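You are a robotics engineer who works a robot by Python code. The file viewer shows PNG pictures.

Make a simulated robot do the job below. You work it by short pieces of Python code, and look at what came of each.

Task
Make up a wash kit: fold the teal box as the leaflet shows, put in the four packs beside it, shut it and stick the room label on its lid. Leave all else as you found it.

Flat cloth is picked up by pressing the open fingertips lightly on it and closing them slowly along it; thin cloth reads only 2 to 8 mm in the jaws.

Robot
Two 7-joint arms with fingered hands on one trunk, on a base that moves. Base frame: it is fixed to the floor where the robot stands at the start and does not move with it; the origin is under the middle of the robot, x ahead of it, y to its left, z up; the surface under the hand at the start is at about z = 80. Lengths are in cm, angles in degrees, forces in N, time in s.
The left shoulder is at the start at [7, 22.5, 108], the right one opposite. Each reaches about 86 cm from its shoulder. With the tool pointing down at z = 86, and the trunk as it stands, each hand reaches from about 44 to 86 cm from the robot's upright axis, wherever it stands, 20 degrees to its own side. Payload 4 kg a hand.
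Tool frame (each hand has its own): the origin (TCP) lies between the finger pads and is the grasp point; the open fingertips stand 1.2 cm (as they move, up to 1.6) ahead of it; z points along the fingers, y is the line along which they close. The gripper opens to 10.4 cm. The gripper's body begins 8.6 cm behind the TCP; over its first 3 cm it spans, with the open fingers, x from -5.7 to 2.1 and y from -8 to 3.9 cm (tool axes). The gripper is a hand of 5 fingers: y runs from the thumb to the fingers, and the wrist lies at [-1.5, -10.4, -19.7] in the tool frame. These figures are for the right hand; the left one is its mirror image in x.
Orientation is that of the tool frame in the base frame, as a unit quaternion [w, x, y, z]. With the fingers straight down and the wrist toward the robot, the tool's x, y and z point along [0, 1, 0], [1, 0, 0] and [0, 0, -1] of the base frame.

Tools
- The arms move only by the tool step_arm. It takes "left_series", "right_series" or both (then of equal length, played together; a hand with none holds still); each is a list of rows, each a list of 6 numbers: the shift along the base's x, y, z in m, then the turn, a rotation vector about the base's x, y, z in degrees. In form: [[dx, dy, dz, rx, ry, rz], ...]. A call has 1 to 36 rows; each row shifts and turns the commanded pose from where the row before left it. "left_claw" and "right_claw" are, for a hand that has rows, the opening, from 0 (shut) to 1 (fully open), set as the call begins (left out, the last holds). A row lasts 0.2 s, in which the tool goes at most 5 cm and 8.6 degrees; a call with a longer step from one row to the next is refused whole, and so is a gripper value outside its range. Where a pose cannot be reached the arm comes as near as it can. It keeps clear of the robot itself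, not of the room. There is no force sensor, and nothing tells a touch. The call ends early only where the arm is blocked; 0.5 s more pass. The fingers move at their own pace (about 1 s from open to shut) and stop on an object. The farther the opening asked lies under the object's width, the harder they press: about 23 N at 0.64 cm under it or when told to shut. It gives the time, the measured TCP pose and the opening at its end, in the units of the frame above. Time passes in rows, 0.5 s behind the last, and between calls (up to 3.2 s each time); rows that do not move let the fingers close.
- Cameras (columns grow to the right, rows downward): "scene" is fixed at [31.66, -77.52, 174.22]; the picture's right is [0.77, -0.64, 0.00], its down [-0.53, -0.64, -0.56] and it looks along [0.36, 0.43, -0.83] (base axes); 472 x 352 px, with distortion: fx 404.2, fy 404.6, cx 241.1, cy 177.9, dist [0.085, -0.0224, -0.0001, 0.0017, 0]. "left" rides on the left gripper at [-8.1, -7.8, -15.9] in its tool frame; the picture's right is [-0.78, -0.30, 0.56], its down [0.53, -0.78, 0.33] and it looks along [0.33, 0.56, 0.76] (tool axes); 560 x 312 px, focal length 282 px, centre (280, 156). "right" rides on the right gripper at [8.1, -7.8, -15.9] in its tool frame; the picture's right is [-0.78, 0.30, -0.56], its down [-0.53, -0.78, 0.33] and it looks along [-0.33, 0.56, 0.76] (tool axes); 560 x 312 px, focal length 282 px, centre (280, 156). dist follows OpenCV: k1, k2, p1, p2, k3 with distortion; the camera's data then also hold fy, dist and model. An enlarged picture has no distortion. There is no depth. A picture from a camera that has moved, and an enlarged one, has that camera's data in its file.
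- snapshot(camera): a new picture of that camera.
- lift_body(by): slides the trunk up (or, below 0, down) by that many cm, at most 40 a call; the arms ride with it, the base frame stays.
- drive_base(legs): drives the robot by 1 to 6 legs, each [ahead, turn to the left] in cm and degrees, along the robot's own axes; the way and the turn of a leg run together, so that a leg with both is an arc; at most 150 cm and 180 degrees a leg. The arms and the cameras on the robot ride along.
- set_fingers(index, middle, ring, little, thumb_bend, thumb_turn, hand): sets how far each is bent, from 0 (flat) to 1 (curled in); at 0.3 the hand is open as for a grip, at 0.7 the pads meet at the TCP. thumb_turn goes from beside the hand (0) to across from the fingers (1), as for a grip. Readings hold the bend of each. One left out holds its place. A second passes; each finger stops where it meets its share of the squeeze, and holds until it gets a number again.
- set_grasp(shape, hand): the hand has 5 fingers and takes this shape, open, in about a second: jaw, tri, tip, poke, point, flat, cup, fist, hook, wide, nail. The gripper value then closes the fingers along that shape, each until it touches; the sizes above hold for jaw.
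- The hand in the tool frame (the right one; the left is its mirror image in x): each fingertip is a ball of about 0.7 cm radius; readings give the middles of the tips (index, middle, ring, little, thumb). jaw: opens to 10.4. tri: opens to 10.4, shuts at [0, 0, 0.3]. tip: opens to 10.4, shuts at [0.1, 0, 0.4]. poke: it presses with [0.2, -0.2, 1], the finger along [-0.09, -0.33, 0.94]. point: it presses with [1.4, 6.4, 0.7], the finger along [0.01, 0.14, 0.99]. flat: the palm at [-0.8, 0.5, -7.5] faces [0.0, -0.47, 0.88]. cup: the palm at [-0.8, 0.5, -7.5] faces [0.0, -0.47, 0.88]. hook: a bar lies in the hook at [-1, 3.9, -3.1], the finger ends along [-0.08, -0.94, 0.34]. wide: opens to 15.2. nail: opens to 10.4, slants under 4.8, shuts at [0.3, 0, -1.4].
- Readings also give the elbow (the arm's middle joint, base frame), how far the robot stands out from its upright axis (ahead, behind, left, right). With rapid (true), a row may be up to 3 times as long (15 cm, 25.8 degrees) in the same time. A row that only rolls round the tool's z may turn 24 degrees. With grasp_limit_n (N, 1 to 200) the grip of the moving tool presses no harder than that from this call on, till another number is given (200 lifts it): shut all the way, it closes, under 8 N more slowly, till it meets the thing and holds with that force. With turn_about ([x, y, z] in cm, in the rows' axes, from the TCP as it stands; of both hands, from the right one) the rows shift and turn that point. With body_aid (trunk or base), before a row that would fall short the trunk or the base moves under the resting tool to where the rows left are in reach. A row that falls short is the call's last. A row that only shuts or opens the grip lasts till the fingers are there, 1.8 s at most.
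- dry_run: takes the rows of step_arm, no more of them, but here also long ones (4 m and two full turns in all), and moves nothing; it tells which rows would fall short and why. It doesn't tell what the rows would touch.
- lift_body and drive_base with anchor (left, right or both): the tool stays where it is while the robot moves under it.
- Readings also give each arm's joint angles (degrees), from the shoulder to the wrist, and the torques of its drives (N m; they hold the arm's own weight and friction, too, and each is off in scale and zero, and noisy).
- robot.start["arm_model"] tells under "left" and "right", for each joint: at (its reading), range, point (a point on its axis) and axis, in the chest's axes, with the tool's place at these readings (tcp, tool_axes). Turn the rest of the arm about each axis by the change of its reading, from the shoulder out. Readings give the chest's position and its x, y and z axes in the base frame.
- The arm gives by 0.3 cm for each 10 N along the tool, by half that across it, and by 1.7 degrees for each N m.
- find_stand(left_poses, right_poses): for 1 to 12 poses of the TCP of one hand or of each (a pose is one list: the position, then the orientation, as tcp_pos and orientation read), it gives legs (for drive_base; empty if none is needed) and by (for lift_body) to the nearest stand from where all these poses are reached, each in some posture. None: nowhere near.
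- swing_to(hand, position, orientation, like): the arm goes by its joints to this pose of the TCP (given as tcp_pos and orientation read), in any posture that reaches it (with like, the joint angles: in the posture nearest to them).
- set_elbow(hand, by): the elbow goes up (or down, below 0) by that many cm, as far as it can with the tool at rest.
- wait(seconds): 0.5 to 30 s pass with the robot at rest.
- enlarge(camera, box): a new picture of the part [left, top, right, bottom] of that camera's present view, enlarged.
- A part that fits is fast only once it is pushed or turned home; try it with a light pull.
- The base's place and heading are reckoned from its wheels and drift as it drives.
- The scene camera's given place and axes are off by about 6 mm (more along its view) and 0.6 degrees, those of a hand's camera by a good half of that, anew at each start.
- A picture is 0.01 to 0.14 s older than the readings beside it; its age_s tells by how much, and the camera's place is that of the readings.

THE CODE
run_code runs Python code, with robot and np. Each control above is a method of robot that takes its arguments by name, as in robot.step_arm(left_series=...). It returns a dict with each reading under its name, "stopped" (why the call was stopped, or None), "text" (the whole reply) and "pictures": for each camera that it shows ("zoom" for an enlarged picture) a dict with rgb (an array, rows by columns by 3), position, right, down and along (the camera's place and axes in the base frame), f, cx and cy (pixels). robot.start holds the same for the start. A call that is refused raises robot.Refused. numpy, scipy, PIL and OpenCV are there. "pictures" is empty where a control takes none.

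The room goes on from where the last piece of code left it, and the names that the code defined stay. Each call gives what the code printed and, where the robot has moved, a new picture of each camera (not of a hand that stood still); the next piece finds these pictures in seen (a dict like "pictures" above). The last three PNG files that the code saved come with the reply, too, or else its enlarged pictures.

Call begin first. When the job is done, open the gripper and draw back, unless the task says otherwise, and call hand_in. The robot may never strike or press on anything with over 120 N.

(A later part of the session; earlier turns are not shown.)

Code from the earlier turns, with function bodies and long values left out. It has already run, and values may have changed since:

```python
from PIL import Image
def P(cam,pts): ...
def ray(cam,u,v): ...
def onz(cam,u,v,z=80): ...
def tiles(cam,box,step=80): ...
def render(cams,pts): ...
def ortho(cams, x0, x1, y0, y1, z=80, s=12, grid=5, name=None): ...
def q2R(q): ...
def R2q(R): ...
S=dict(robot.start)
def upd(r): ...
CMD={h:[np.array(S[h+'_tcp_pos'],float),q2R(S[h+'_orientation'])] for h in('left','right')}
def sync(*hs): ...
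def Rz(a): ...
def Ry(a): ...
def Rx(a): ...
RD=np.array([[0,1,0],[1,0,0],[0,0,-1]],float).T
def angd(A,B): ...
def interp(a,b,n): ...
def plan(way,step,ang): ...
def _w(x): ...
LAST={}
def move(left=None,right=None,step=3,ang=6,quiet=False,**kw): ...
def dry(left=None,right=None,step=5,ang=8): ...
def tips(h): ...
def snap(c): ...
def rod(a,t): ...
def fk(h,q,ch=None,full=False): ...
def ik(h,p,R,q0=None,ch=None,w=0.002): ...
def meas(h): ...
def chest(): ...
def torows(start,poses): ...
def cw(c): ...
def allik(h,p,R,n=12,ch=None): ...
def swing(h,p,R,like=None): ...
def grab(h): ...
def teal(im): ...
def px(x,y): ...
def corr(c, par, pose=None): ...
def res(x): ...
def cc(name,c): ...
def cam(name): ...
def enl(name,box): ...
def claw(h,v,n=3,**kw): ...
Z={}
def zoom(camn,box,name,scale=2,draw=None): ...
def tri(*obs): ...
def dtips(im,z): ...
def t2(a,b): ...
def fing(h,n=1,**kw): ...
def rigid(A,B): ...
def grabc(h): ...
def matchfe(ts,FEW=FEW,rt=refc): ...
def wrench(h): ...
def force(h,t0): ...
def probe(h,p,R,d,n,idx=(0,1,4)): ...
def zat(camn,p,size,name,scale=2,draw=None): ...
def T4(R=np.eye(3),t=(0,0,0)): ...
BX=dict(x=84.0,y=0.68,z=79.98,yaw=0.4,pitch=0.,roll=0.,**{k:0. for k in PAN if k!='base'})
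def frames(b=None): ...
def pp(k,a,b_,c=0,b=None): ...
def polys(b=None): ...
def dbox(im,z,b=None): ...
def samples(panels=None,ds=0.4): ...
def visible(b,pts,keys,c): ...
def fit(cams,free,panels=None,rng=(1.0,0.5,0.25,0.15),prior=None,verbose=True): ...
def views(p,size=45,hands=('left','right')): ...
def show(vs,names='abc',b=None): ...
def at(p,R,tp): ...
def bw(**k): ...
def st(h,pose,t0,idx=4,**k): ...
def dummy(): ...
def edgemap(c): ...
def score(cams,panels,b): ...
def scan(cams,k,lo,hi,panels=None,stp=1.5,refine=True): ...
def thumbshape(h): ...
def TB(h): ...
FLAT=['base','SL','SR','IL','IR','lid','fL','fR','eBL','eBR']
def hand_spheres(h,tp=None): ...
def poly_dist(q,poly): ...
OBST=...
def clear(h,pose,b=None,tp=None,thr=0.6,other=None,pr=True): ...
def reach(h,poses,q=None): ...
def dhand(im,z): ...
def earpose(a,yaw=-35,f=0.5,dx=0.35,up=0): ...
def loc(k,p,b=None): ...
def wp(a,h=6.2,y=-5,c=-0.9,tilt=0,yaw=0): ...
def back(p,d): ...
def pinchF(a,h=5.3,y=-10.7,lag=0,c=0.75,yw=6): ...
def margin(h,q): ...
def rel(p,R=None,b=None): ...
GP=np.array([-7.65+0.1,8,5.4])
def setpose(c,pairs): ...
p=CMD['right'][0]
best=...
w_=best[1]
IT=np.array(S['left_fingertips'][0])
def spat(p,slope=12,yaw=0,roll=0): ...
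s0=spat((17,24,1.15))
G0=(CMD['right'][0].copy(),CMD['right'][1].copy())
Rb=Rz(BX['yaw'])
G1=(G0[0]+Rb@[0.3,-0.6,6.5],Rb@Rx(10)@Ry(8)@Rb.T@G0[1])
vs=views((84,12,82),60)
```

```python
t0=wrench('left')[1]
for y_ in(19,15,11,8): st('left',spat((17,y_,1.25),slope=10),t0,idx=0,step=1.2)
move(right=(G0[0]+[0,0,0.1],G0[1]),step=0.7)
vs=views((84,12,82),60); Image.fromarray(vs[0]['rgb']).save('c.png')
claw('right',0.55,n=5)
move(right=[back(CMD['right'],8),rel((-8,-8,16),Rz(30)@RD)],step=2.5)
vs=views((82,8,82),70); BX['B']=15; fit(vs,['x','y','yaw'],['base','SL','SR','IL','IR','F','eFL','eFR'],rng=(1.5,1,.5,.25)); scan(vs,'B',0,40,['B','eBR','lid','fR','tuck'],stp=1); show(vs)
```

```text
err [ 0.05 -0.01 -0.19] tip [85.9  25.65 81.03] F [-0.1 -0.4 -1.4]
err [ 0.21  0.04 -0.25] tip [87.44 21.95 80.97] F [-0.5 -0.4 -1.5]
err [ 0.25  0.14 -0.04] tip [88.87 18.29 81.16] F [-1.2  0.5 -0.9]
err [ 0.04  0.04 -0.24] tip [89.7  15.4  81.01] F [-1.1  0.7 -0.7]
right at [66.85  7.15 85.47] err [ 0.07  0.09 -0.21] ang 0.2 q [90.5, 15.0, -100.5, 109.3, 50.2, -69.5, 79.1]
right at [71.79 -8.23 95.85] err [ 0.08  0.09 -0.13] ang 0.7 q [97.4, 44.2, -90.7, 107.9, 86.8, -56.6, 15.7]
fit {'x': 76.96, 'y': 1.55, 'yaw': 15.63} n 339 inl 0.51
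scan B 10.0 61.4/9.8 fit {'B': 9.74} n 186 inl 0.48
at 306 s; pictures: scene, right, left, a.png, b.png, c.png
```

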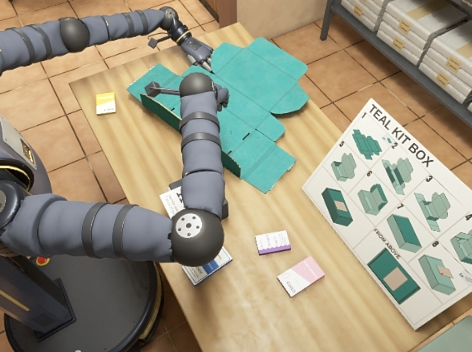

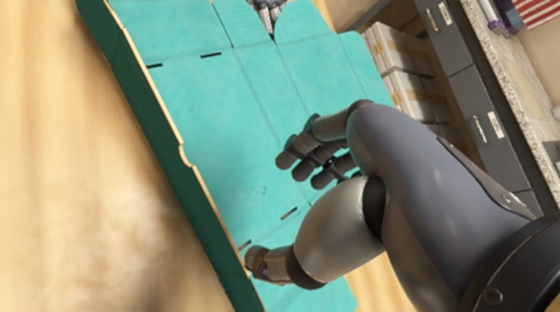

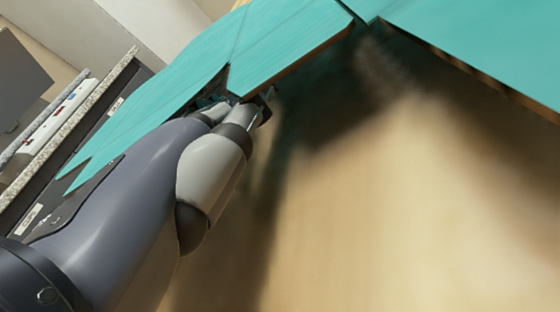

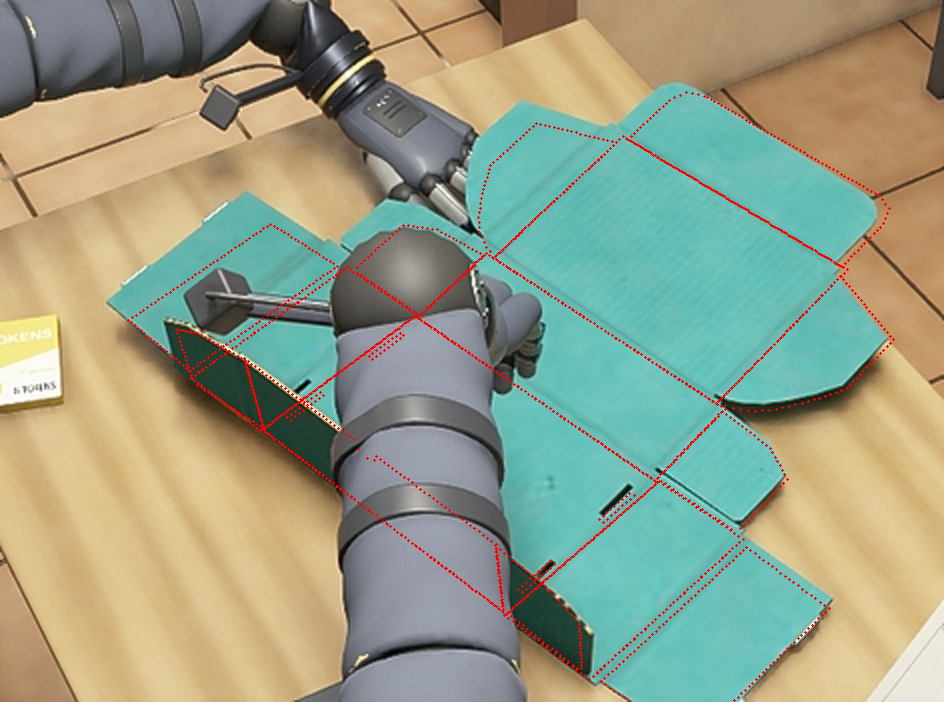

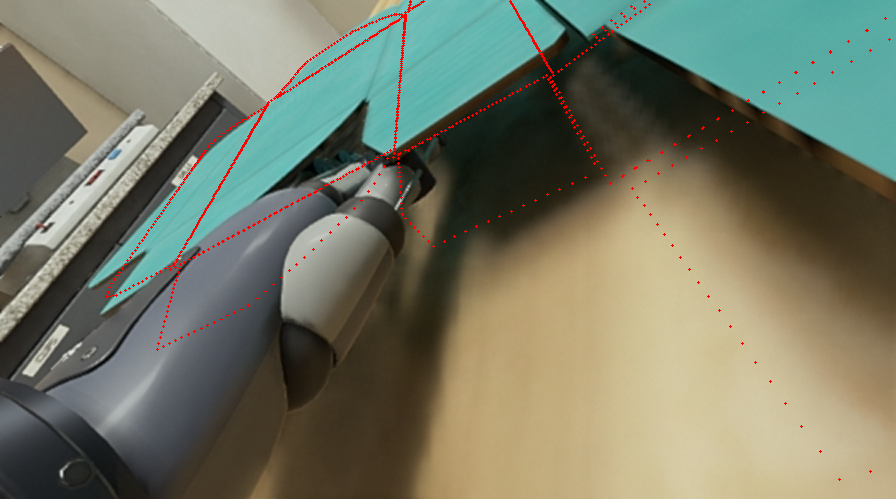

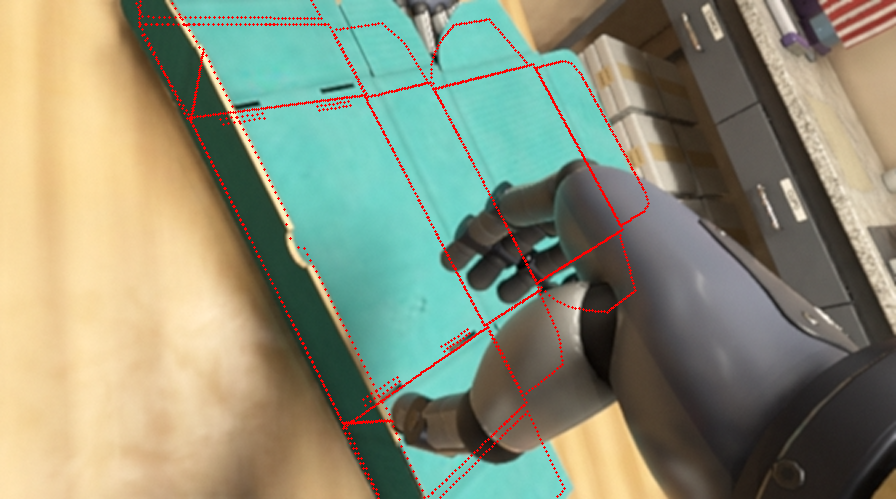

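```python
BX.update(x=76.6,y=1.8,yaw=17)
claw('right',0.8)
hA=rel((0.0,-6.0,1.4),Rz(60)@RD)
clear('right',hA,bw(B=92)); reach('right',[hA])
move(right=[(hA[0]+[0,0,11],hA[1]),(hA[0]+[0,0,3],hA[1])],step=2.5)
move(right=(hA[0]+[0,0,-1.5],hA[1]),step=0.6)
vs=views((82,8,82),70); BX['B']=15; NEAR=['base','SL','SR','IL','IR','F','eFL','eFR']
fit(vs,['x','y','yaw'],NEAR,rng=(2,1.5,1,.5,.25)); scan(vs,'B',0,40,['B','eBR','lid','fR','tuck'],stp=1); fit(vs,['B','lid','fL','eBL'],['B','eBR','lid','fR','tuck','fL','eBL']); show(vs[:1])
print([loc('B',t) for t in tips('left')])
```

```text
indT/base:0.1 midT/base:0.2 thT/base:0.3 indT/table:0.3 lit3/B:0.4 lit2/B:0.4 midT/table:0.4 lit1/B:0.5 thT/table:0.5 litT/B:0.6
  ik [ 69.  26. -73.  76.  91. -61. -36.] e 0.0 a 0.0 elbow [ 55. -36. 101.]
right at [78.38 -3.97 84.06] err [ 0.02 -0.03 -0.32] ang 0.1 q [79.3, 28.2, -86.1, 77.0, 101.4, -55.1, -35.3]
right at [78.67 -3.61 81.42] err [0.31 0.33 1.54] ang 1.2 q [77.6, 27.1, -87.7, 74.9, 101.7, -51.6, -37.8]
fit {'x': 76.64, 'y': 0.88, 'yaw': 16.89} n 412 inl 0.73
scan B 24.0 69.6/13.9 fit {'B': 24.34} n 240 inl 0.78
fit {'B': 22.7, 'lid': 2.3, 'fL': 7.56, 'eBL': 15.54} n 488 inl 0.80
[array([ 8.48, 10.42, -2.63]), array([10.65,  9.14, -3.25]), array([12.73, 10.14, -3.91]), array([14.59, 12.81, -4.51]), array([ 6.1 , 14.4 , -0.12])]
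at 312 s; pictures: scene, right, l.png, r.png, a.png
```

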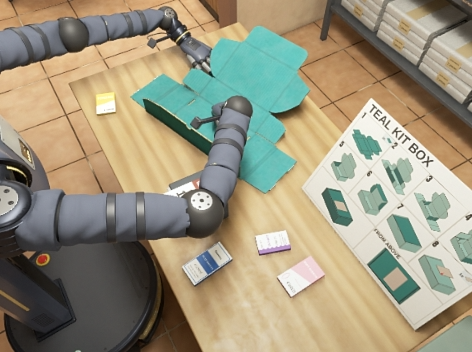

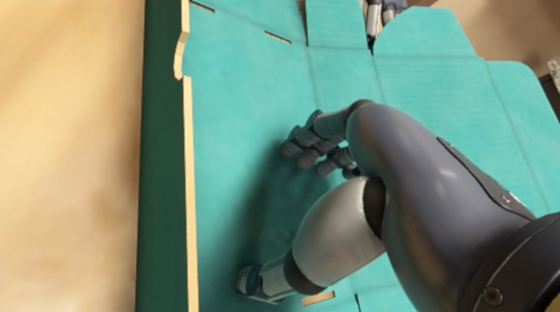

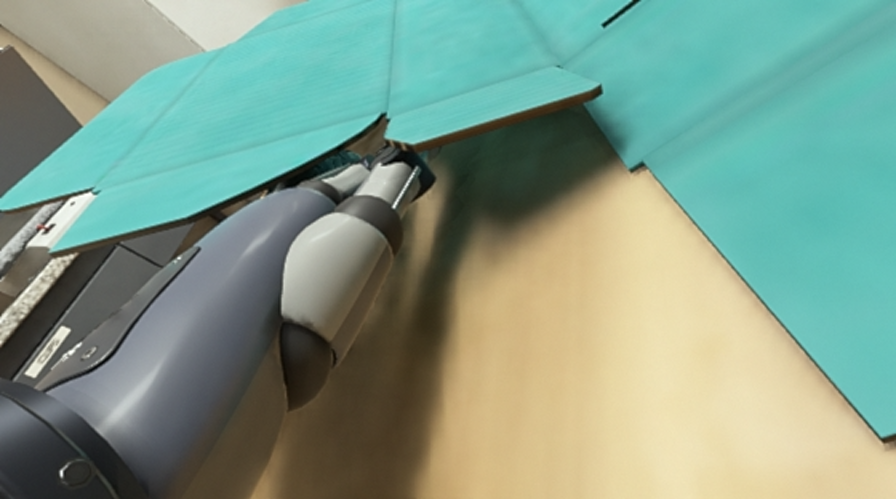

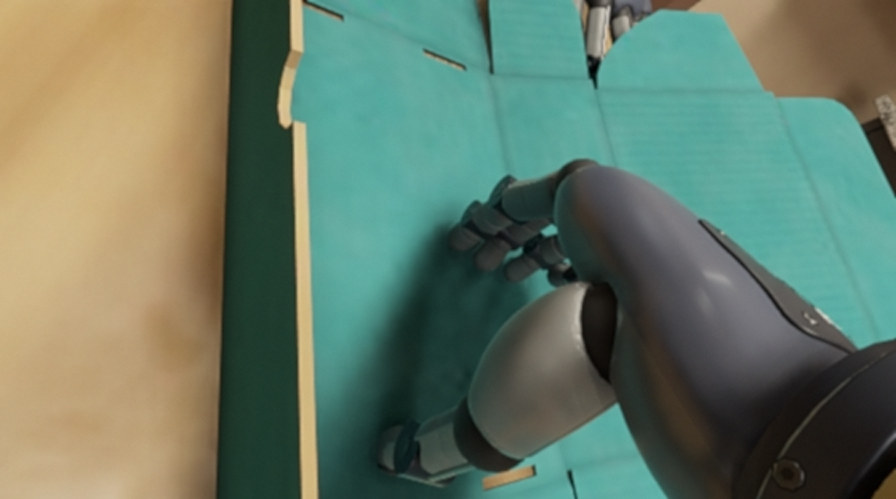

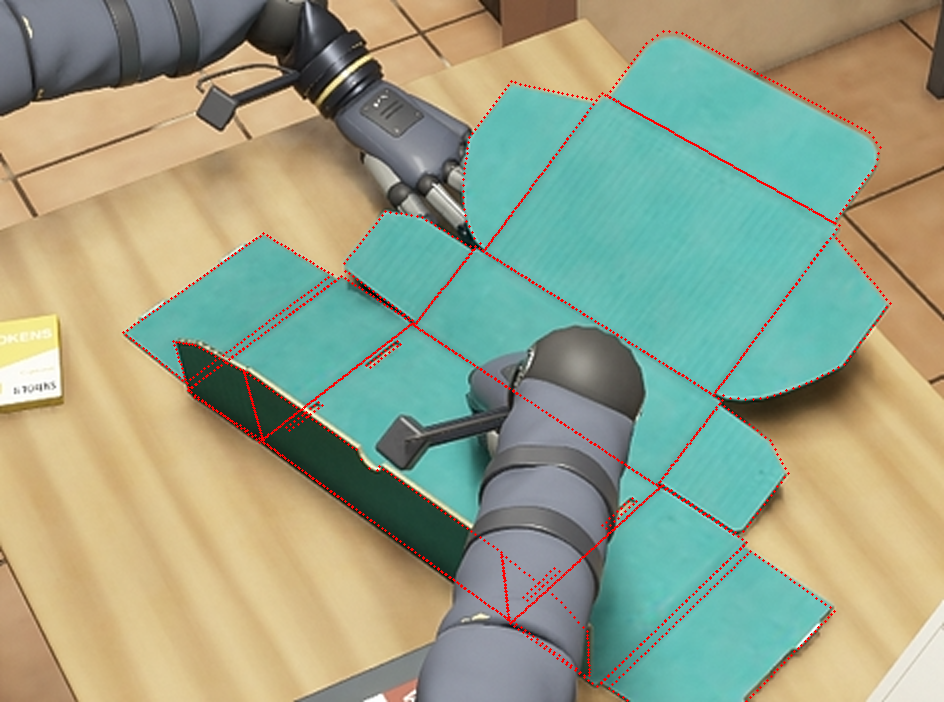

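```python
TT=np.array(S['left_fingertips'][4])
def bp(a,h=7.0,y=8.5,c=-0.95,slope=3,yaw=0,roll=0):
    R=Rz(BX['yaw'])@Ry(-roll)@Rz(-90+yaw)@Ry(-(28-slope))@RD; return at(pp('B',h,y,c,b=bw(B=a)),R,TT)
way=[bp(26,h=6.8,y=13,c=-0.6,slope=8,yaw=2),bp(32,y=10.5,slope=5,yaw=1),bp(38,slope=3)]+[bp(a) for a in(46,54,62,70,78,85)]
for a,w in zip((26,32,38,62,85),[way[i] for i in(0,1,2,5,8)]): clear('left',w,bw(B=a,eBL=0,fL=0,lid=0),thr=0.4)
reach('left',way[::4])
t0=wrench('left')[1]
for w in way[:3]: st('left',w,t0,step=0.7,ang=3)
move(left=way[3:],step=0.8)
BX.update(B=85,eBL=0,fL=0,lid=0)
vs=views((82,6,92),70); fit(vs,['x','y','yaw'],NEAR,rng=(1,.5,.25)); scan(vs,'B',65,100,['B','eBR','lid','fR','tuck'],stp=1); fit(vs,['B','lid','fL','eBL'],['B','eBR','lid','fR','tuck','fL','eBL']); show(vs[:1])
```

```text
th2/eBL:-0.2 thT/eBL:-0.2 th3/eBL:-0.1 ind1/fL:0.1 th1/eBL:0.2 ind2/fL:0.2
thT/B:0.1 th3/B:0.3 thT/lid:0.3 palm/fL:0.3 th3/eBL:0.4 th1/eBL:0.4 th2/eBL:0.4
thT/B:0.1 thT/lid:0.3 palm/fL:0.3 th3/B:0.4
thT/B:0.1 th3/B:0.3 thT/lid:0.3 th2/B:0.4
thT/B:0.1 th3/B:0.2 th2/B:0.2 thT/lid:0.3
  ik [ 68.  17. -40.   9. 104. -76. -99.] e 0.1 a 0.3 elbow [ 56.  31. 100.]
  ik [ 63.  16. -28.  22.  96. -76. -91.] e 0.0 a 0.0 elbow [55. 31. 98.]
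  ik [ 52.  24. -30.  49.  97. -72. -76.] e 0.0 a 0.0 elbow [51. 35. 94.]
err [-0.24  0.14 -0.04] tip [85.88 17.55 82.13] F [-0.4  3.9  0.5]
err [-1.2   2.18 -0.12] tip [86.1  16.81 82.72] F [-0.1  2.1  1.7]
err [-1.26  2.18 -0.11] tip [86.1  14.85 83.06] F [1.4 3.9 1.7]
left at [84.97 17.97 80.02] err [-0.95  2.13 -0.16] ang 2.8 q [60.4, 35.3, -60.3, 53.5, 122.0, -60.5, -77.9]
fit {'x': 76.6, 'y': 0.8, 'yaw': 17.05} n 405 inl 0.63
scan B 88.0 44.5/10.4 fit {'B': 88.18} n 130 inl 0.65
fit {'B': 90.13, 'lid': -2.65, 'fL': 0.35, 'eBL': 4.81} n 278 inl 0.71
at 319 s; pictures: scene, left, l.png, r.png, a.png
```

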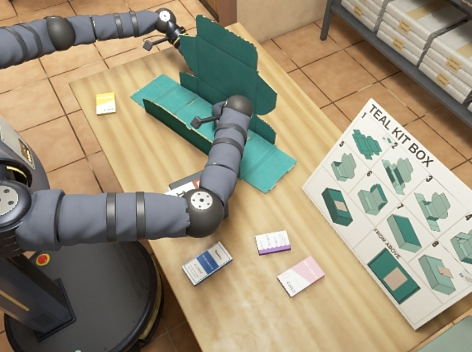

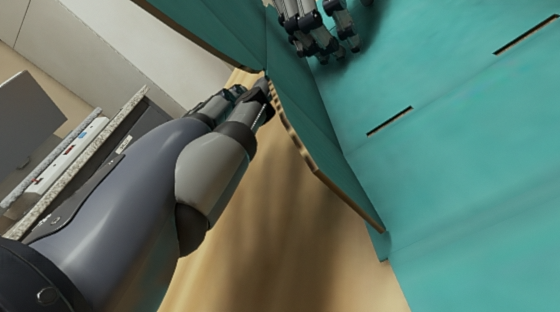

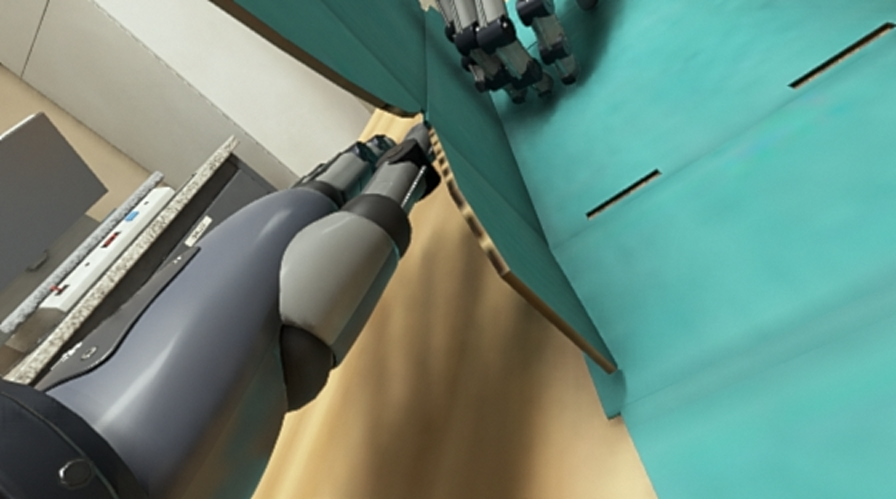

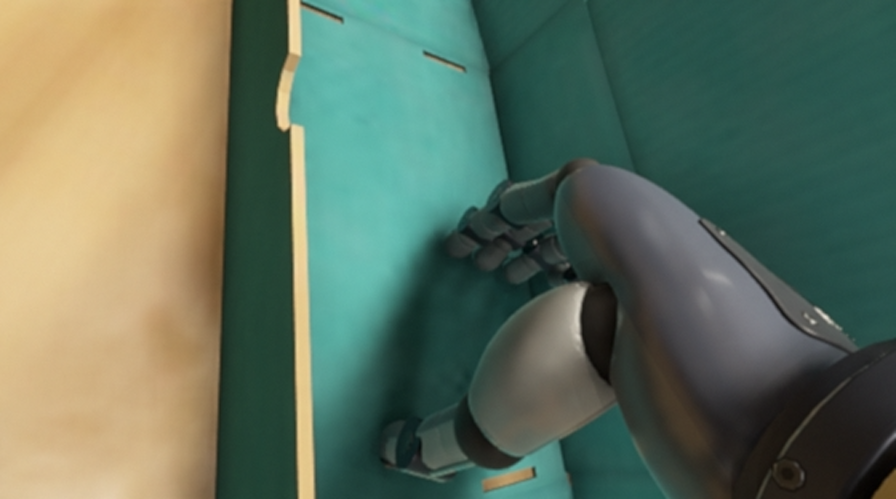

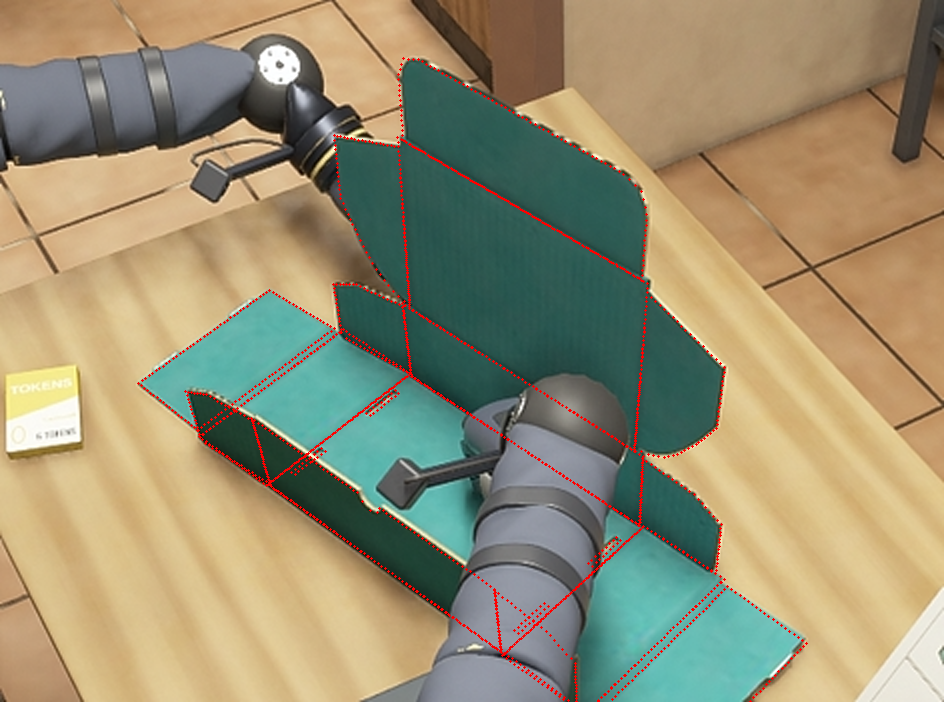

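```python
sync('left')
_move=move
def move(left=None,right=None,step=3,ang=6,quiet=False,**kw):
    way={h:_w(w) for h,w in(('left',left),('right',right)) if w is not None}
    pl=plan(way,step,ang); n=len(next(iter(pl.values())))
    for i in range(0,n,36):
        a={h+'_series':torows(CMD[h],pl[h][i:i+36]) for h in pl}
        r=upd(robot.step_arm(**a,**kw)); LAST['r']=r
        for h in pl: CMD[h]=list(pl[h][min(i+36,n)-1])
        extra=[l for l in r['text'].split('\n') if not l.startswith(('time_s','left_','right_','trunk travel','robot x','stands out','chest ')) and l.strip()]
        if extra: print('NOTE:',' | '.join(extra)[:400])
        if r.get('stopped') or any(('short' in l or 'reach' in l) for l in extra):
            sync(*pl); return False
    if not quiet:
        for h in pl:
            p,R=meas(h); print(h,'at',p,'err',p-CMD[h][0],'ang %.1f'%angd(R,CMD[h][1]),'q',np.round(S[h+'_joint angles']).astype(int).tolist())
    return True
print('thumb in B',loc('B',tips('left')[4]))
move(left=[bp(80,y=10,yaw=1),bp(70,y=10,yaw=1),bp(60,y=10,yaw=1)],step=0.8)
vs=views((82,6,92),70); BX.update(lid=0,fL=0,eBL=0); scan(vs,'B',40,80,['B','eBR','lid','fR','tuck'],stp=1); scan(vs,'eBL',-10,20)
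move(right=[(CMD['right'][0]+[0,0,4],None)],step=1)
move(right=[(CMD['right'][0]+[0,-3,8],None),rel((-4,-18,12),Rz(80)@RD)],step=2)
upd(robot.set_grasp(hand='right',shape='wide')); claw('right',0.9,n=4); print(S['right_fingertips'],S['right_grip_width'])
for yw,x_,y_ in((90,-4.6,-19),(80,-4.3,-19),(85,-4.5,-18.5)):
    hB=rel((x_,y_,-0.2),Rz(yw)@RD); clear('right',hB,bw(B=133),thr=0.8); reach('right',[hB])
```

```text
thumb in B [ 6.47 10.57 -1.48]
NOTE: left joints allow a turn about the tool's z of: [0.0, -40.0]
left at [88.03 18.01 78.84] err [ 0.06 -0.08 -0.04] ang 0.3 q [63, 26, -57, 34, 124, -67, -89]
scan B 57.0 50.1/17.4 fit {'B': 57.65} n 208 inl 0.61
scan eBL 3.5 75.1/45.9 fit {'eBL': 3.36} n 92 inl 0.80
NOTE: right joints allow a turn about the tool's z of: [200.0, -70.0]
right at [78.47 -3.99 83.75] err [ 0.11 -0.05 -0.13] ang 0.4 q [80, 28, -88, 76, 102, -54, -36]
NOTE: right joints allow a turn about the tool's z of: [240.0, -100.0]
right at [ 78.05 -17.53  91.78] err [-0.    0.06 -0.2 ] ang 0.5 q [84, 38, -78, 70, 116, -81, -68]
[[0.56, 7.45, -0.72], [-1.05, 7.51, -0.57], [-2.71, 7.56, -1.02], [-4.47, 7.12, -3.14], [-0.08, -7.65, -0.71]] 13.64
wrist/leaflet:-1.1 midT/base:-0.5 indT/base:-0.3 thT/IR:-0.3 midT/table:-0.2 indT/SR:-0.1 midT/SR:-0.1 indT/table:-0.1 thT/table:-0.1 rinT/base:-0.0 rinT/SR:0.2 rinT/table:0.2 lit1/fR:0.5 mid3/base:0.6 palm/fR:0.6 ind3/base:0.7 ind3/SR:0.7 th3/IR:0.7 lit2/fR:0.7 mid3/SR:0.8
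  ik [ 70.  33. -72.  59. 109. -84. -87.] e 0.0 a 0.0 elbow [ 53. -39. 102.]
midT/base:-0.5 indT/base:-0.3 midT/SR:-0.3 thT/IR:-0.3 midT/table:-0.2 indT/SR:-0.1 indT/table:-0.1 thT/table:-0.1 rinT/base:-0.0 rinT/SR:0.0 wrist/leaflet:0.1 rinT/table:0.2 mid3/base:0.6 lit2/fR:0.6 lit1/fR:0.6 ind3/base:0.7 ind3/SR:0.7 mid3/SR:0.7 th3/IR:0.7 lit2/eBR:0.7 palm/fR:0.8
  ik [ 67.  36. -69.  64. 106. -78. -76.] e 0.0 a 0.0 elbow [ 52. -40. 101.]
midT/base:-0.5 indT/base:-0.3 thT/IR:-0.3 midT/table:-0.2 wrist/leaflet:-0.2 indT/table:-0.1 thT/table:-0.1 rinT/base:-0.0 midT/SR:0.2 rinT/table:0.2 lit1/fR:0.3 indT/SR:0.4 rinT/SR:0.4 palm/fR:0.4 lit2/fR:0.4 mid3/base:0.6 ind3/base:0.7 th3/IR:0.7
  ik [ 68.  34. -70.  62. 108. -80. -81.] e 0.0 a 0.0 elbow [ 53. -40. 101.]
at 328 s; pictures: scene, right, left, s.png, l.png, r.png
```

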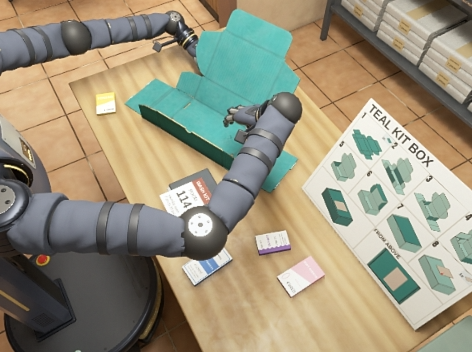

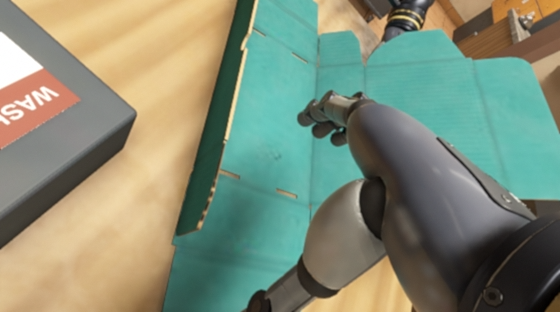

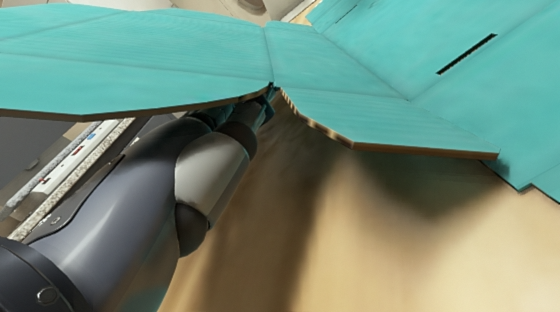

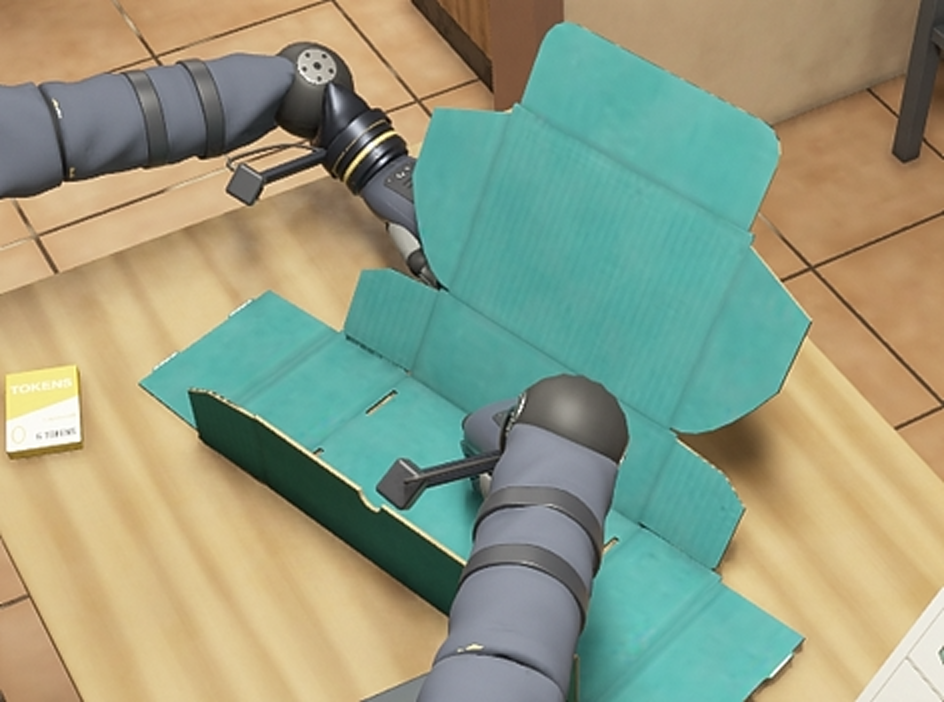

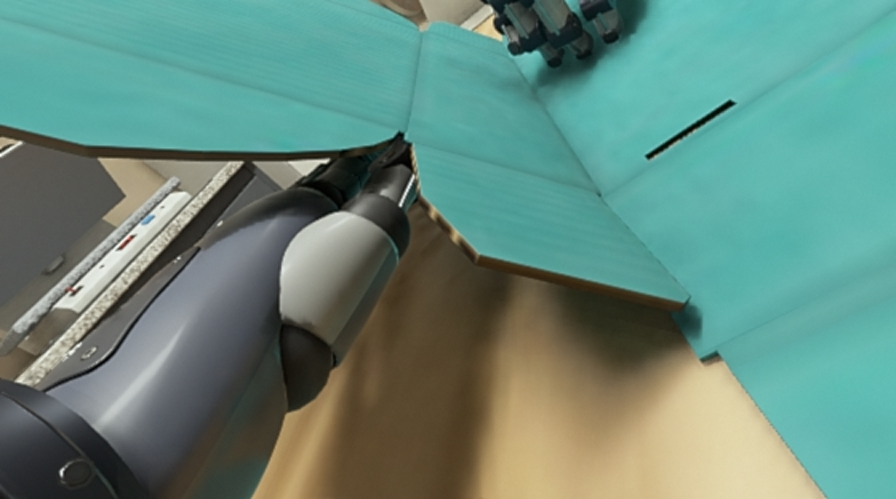

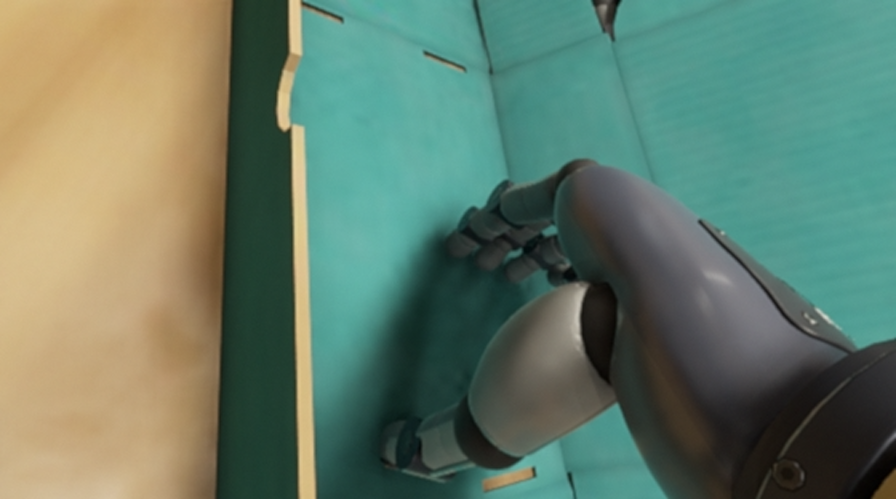

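```python
def move(left=None,right=None,step=3,ang=6,quiet=False,**kw):
    way={h:_w(w) for h,w in(('left',left),('right',right)) if w is not None}
    pl=plan(way,step,ang); n=len(next(iter(pl.values())))
    for i in range(0,n,36):
        a={h+'_series':torows(CMD[h],pl[h][i:i+36]) for h in pl}
        r=upd(robot.step_arm(**a,**kw)); LAST['r']=r
        for h in pl: CMD[h]=list(pl[h][min(i+36,n)-1])
        extra=[l for l in r['text'].split('\n') if not l.startswith(('time_s','left_','right_','trunk travel','robot x','stands out','chest ')) and l.strip() and 'joints allow' not in l]
        if extra: print('NOTE:',' | '.join(extra)[:400])
        if r.get('stopped') or any(('short' in l or 'reach' in l) for l in extra):
            sync(*pl); return False
    if not quiet:
        for h in pl:
            p,R=meas(h); print(h,'at',p,'err',p-CMD[h][0],'ang %.1f'%angd(R,CMD[h][1]),'q',np.round(S[h+'_joint angles']).astype(int).tolist())
    return True
def views(p,size=45,hands=('left','right')):
    c=cam('scene'); u,v=P(c,p)[0]; w=size*c['f']/np.linalg.norm(np.array(p)-c['position'])
    out=[zoom('scene',[u-w/2,v-w*.373,u+w/2,v+w*.373],'/tmp/s.png',2)]
    for h in hands: out.append(zoom(h,[0,0,420,312] if h=='right' else [140,0,560,312],'/tmp/'+h[0]+'.png',1.6))
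    return out
del OBST['leaflet']; OBST['leaf1']=((86,-75,79),(110,-30,86)); OBST['leaf2']=((89.5,-75,79),(110,-30,94)); OBST['leaf3']=((94.5,-75,79),(110,-30,107))
vs=views((82,6,88),70); fit(vs,['x','y','yaw'],NEAR,rng=(1,.5,.25))
hB=rel((-4.3,-19,0.1),Rz(80)@RD)
move(right=(hB[0]+[0,0,1.5],hB[1]),step=2)
t0r=wrench('right')[1]
for dz in(0,-0.7,-1.4): st('right',(hB[0]+[0,0,dz],hB[1]),t0r,step=0.5)
t0=wrench('left')[1]
way=[bp(60,y=9,c=-1.2),bp(70,y=8,c=-1.1),bp(80,y=7.5,yaw=-2,c=-1.1),bp(90,y=7,yaw=-4,c=-1.1),bp(100,y=7,yaw=-4,c=-1.1),bp(110,y=7,yaw=-4,c=-1.1)]
reach('left',way[::2])
move(left=way,step=0.7)
BX.update(B=110)
vs=views((80,4,92),70); fit(vs,['x','y','yaw'],NEAR,rng=(1,.5,.25)); scan(vs,'B',95,125,['B','eBR','lid','fR','tuck'],stp=1); fit(vs,['B','lid','fL','eBL'],['B','eBR','lid','fR','tuck','fL','eBL']); show(vs[:2])
print('thumb in B',loc('B',tips('left')[4]))
```

```text
fit {'x': 75.9, 'y': 0.4, 'yaw': 20.42} n 451 inl 0.44
right at [ 78.6  -19.04  81.5 ] err [ 0.11 -0.13 -0.08] ang 0.3 q [75, 36, -80, 61, 116, -77, -81]
err [0.11 0.05 0.05] tip [ 80.07 -26.37  80.8 ] F [-0.3 -0.8  3.3]
err [0.21 0.04 0.77] tip [ 80.16 -26.51  80.82] F [-0.3 -2.7 14.4]
err [0.03 0.11 1.35] tip [ 79.97 -26.36  80.76] F [-0.  -3.5 25.5]
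  ik [ 53.  25. -35.  46. 102. -68. -79.] e 0.0 a 0.0 elbow [51. 36. 94.]
  ik [ 50.  25. -32.  53.  98. -69. -74.] e 0.0 a 0.0 elbow [50. 35. 93.]
  ik [ 48.  26. -32.  60.  97. -69. -71.] e 0.0 a 0.0 elbow [49. 36. 92.]
left at [82.3  13.38 80.14] err [-0.03  0.09 -0.11] ang 0.4 q [57, 36, -60, 64, 122, -55, -74]
fit {'x': 75.33, 'y': 0.29, 'yaw': 22.08} n 487 inl 0.63
scan B 105.0 42.2/14.9 fit {'B': 104.77} n 156 inl 0.80
fit {'B': 106.44, 'lid': -2.25, 'fL': -0.54, 'eBL': 5.76} n 283 inl 0.73
thumb in B [ 6.83  6.89 -1.39]
at 336 s; pictures: scene, right, left, r.png, a.png, b.png
```

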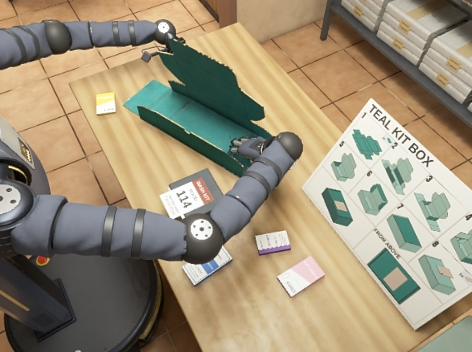

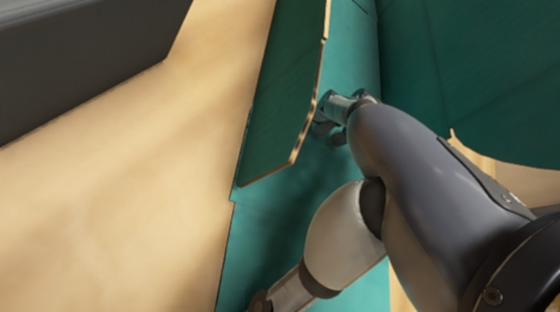

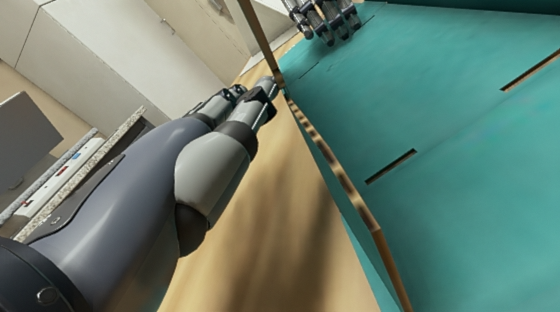

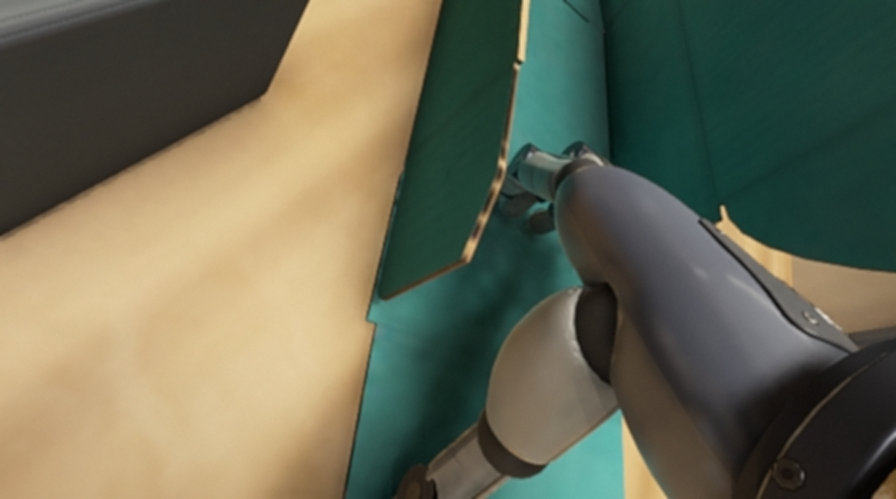

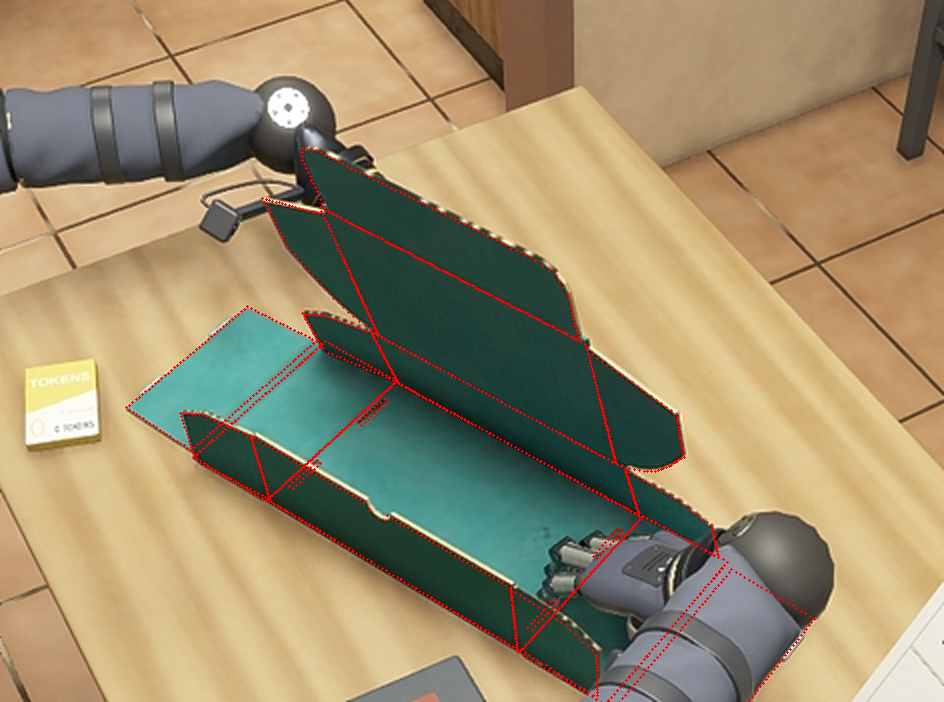

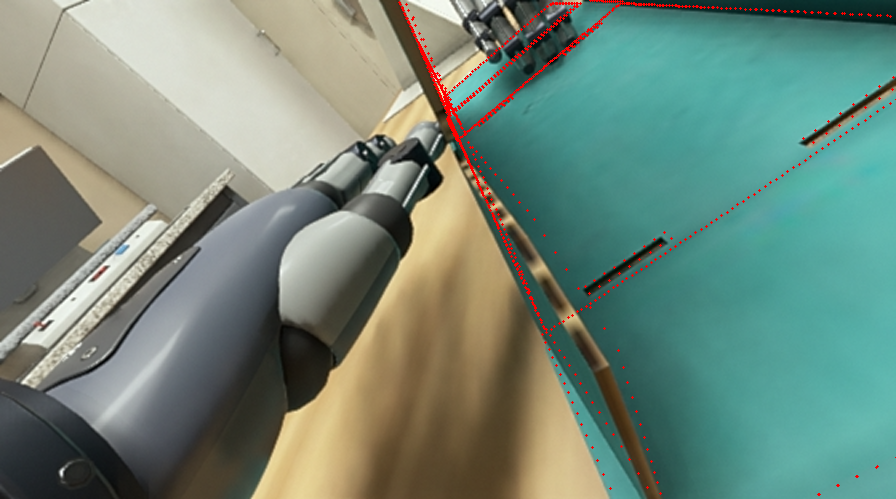

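```python
for a in(114,122): st('left',bp(a,h=6.8,y=6.5,yaw=-4,c=-1.3),t0,step=0.6)
BX.update(B=122,lid=0)
vs=views((78,4,90),70); fit(vs,['x','y','yaw'],NEAR,rng=(1,.5,.25)); scan(vs,'B',108,135,['B','eBR','lid','fR','tuck'],stp=1); fit(vs,['B','lid'],['B','eBR','lid','fR','tuck','fL','eBL'])
print('thumb in B',loc('B',tips('left')[4])); clear('right',meas('right'),bw(B=135,lid=2),thr=0.6)
for a in(128,134): st('left',bp(a,h=6.8,y=6.5,yaw=-4,c=-1.3),t0,step=0.6)
BX.update(B=134)
vs=views((76,4,90),70); fit(vs,['x','y','yaw'],NEAR,rng=(1,.5,.25)); scan(vs,'B',115,145,['B','eBR','lid','fR','tuck'],stp=1); fit(vs,['B','lid'],['B','eBR','lid','fR','tuck','fL','eBL']); show(vs[:2])
print('thumb in B',loc('B',tips('left')[4]))
```

```text
err [0.13 0.17 0.13] tip [78.81  8.82 86.87] F [-0.7  2.8  3.6]
err [0.07 0.01 0.  ] tip [77.91  8.47 86.58] F [-0.   1.6  3.7]
fit {'x': 75.42, 'y': 0.28, 'yaw': 22.15} n 495 inl 0.59
scan B 119.0 44.6/18.0 fit {'B': 118.47} n 160 inl 0.60
fit {'B': 121.2, 'lid': -3.7} n 238 inl 0.68
thumb in B [ 6.82  6.65 -1.48]
indT/base:0.1 thT/IR:0.1 lit1/fR:0.1 lit2/fR:0.1 palm/fR:0.1 midT/base:0.2 indT/SR:0.2 midT/SR:0.3 rin1/fR:0.3 indT/table:0.3 thT/table:0.3 rinT/base:0.4 rinT/SR:0.4 lit3/eBR:0.4 lit2/eBR:0.4 lit3/fR:0.4 midT/table:0.4
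err [ 0.03 -0.06  0.01] tip [77.63  8.04 86.12] F [-1.4  1.2  4.4]
err [0.08 0.01 0.01] tip [77.25  7.84 85.88] F [-1.   0.1  4.5]
fit {'x': 75.34, 'y': 0.43, 'yaw': 22.44} n 466 inl 0.61
scan B 129.0 38.9/12.3 fit {'B': 129.36} n 165 inl 0.63
fit {'B': 125.94, 'lid': 0.99} n 200 inl 0.77
thumb in B [ 6.57  6.12 -0.99]
at 340 s; pictures: scene, left, r.png, a.png, b.png
```

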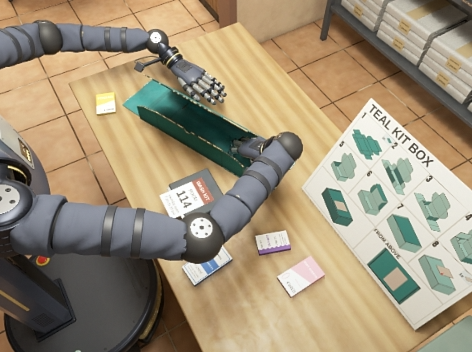

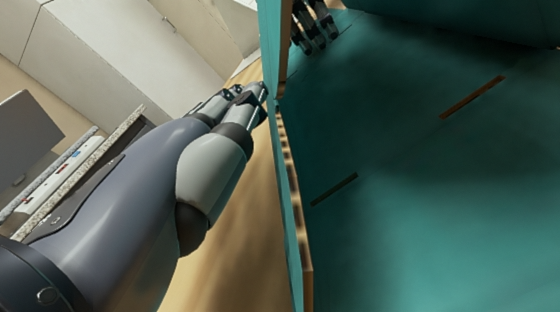

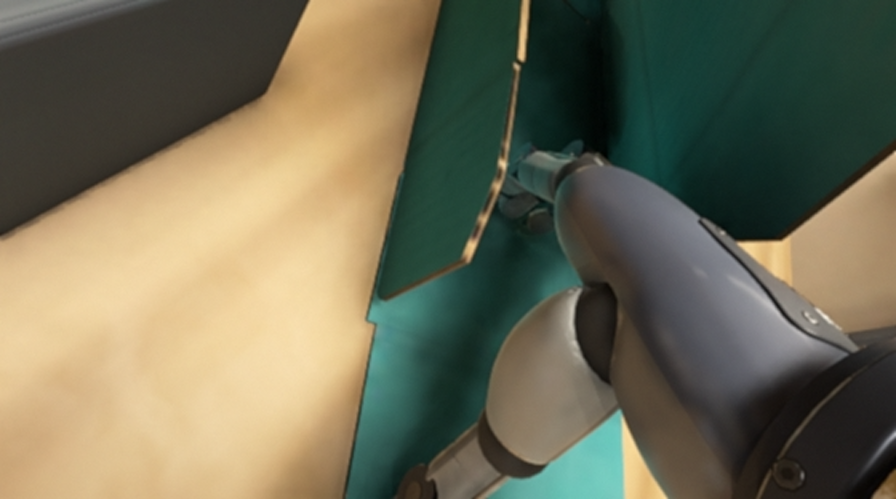

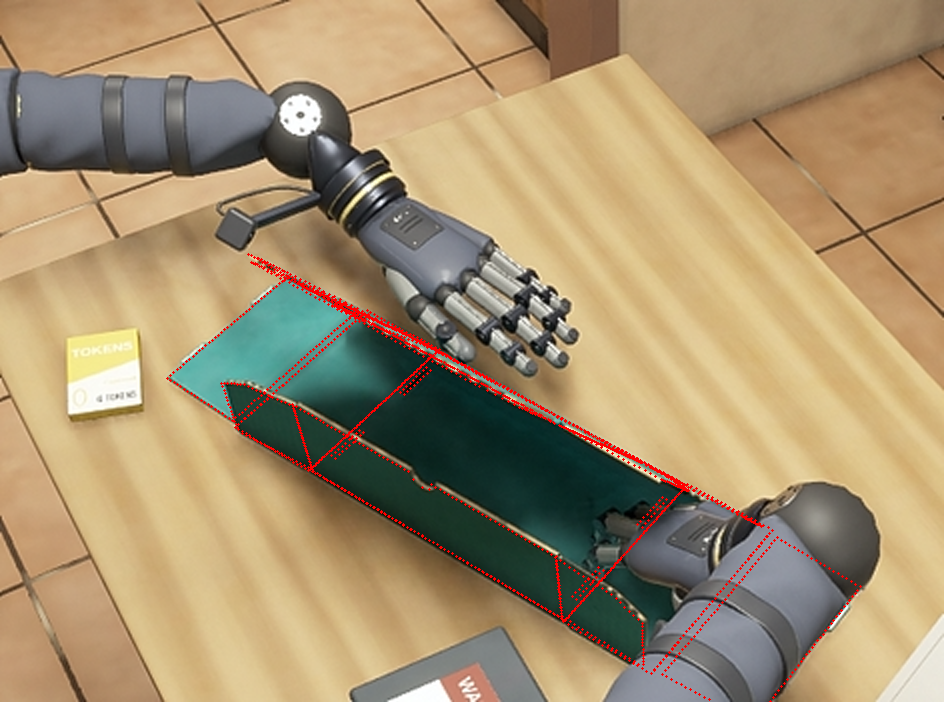

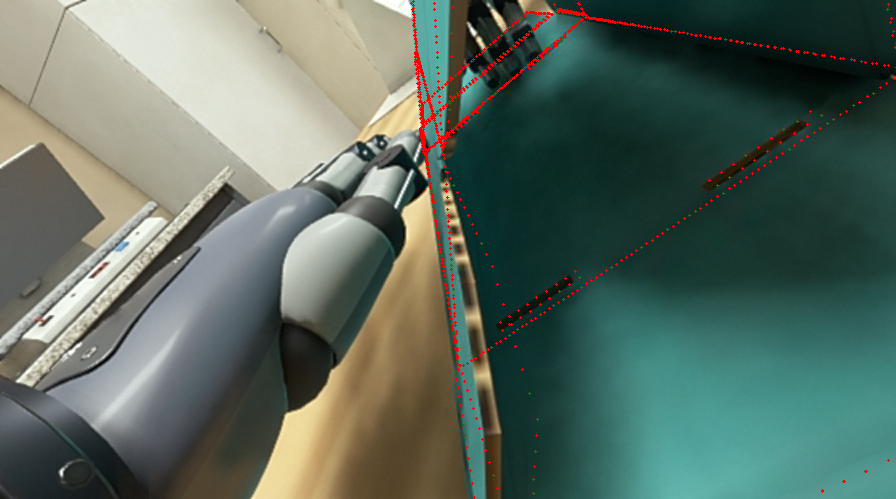

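```python
for a in(138,141): st('left',bp(a,h=6.8,y=6.5,yaw=-4,c=-1.3),t0,step=0.6)
BX.update(B=133,lid=1)
vs=views((76,4,90),70); scan(vs,'B',120,145,['B','eBR','lid','fR','tuck'],stp=1)
move(left=[bp(a,h=6.8,y=7,yaw=-3,c=-1.3) for a in(130,118,106,95,85,75)],step=0.8)
BX.update(B=90,lid=0,eBL=0,fL=0)
BACK=['B','eBR','lid','fR','tuck','fL','eBL']
vs=views((80,4,92),70); scan(vs,'B',75,105,BACK,stp=1); fit(vs,['x','y','yaw','B','lid','F','eBL','eBR'],NEAR+BACK,rng=(.6,.3,.15)); show(vs[:1])
```

```text
err [ 0.19 -0.02  0.12] tip [77.1   7.79 85.74] F [-1.3  1.4  5.6]
err [ 0.23 -0.02  0.09] tip [76.78  7.64 85.4 ] F [-0.5 -0.4  5.1]
scan B 131.0 41.9/19.5 fit {'B': 131.42} n 193 inl 0.87
left at [85.18 15.15 79.42] err [-0.09 -0.11 -0.1 ] ang 0.5 q [59, 33, -60, 54, 124, -57, -79]
scan B 95.0 47.2/19.3 fit {'B': 94.48} n 292 inl 0.73
fit {'x': 75.22, 'y': 0.37, 'yaw': 22.23, 'B': 93.84, 'lid': 0.44, 'F': 88.67, 'eBL': 0.78, 'eBR': -1.42} n 750 inl 0.79
at 344 s; pictures: scene, left, l.png, r.png, a.png
```

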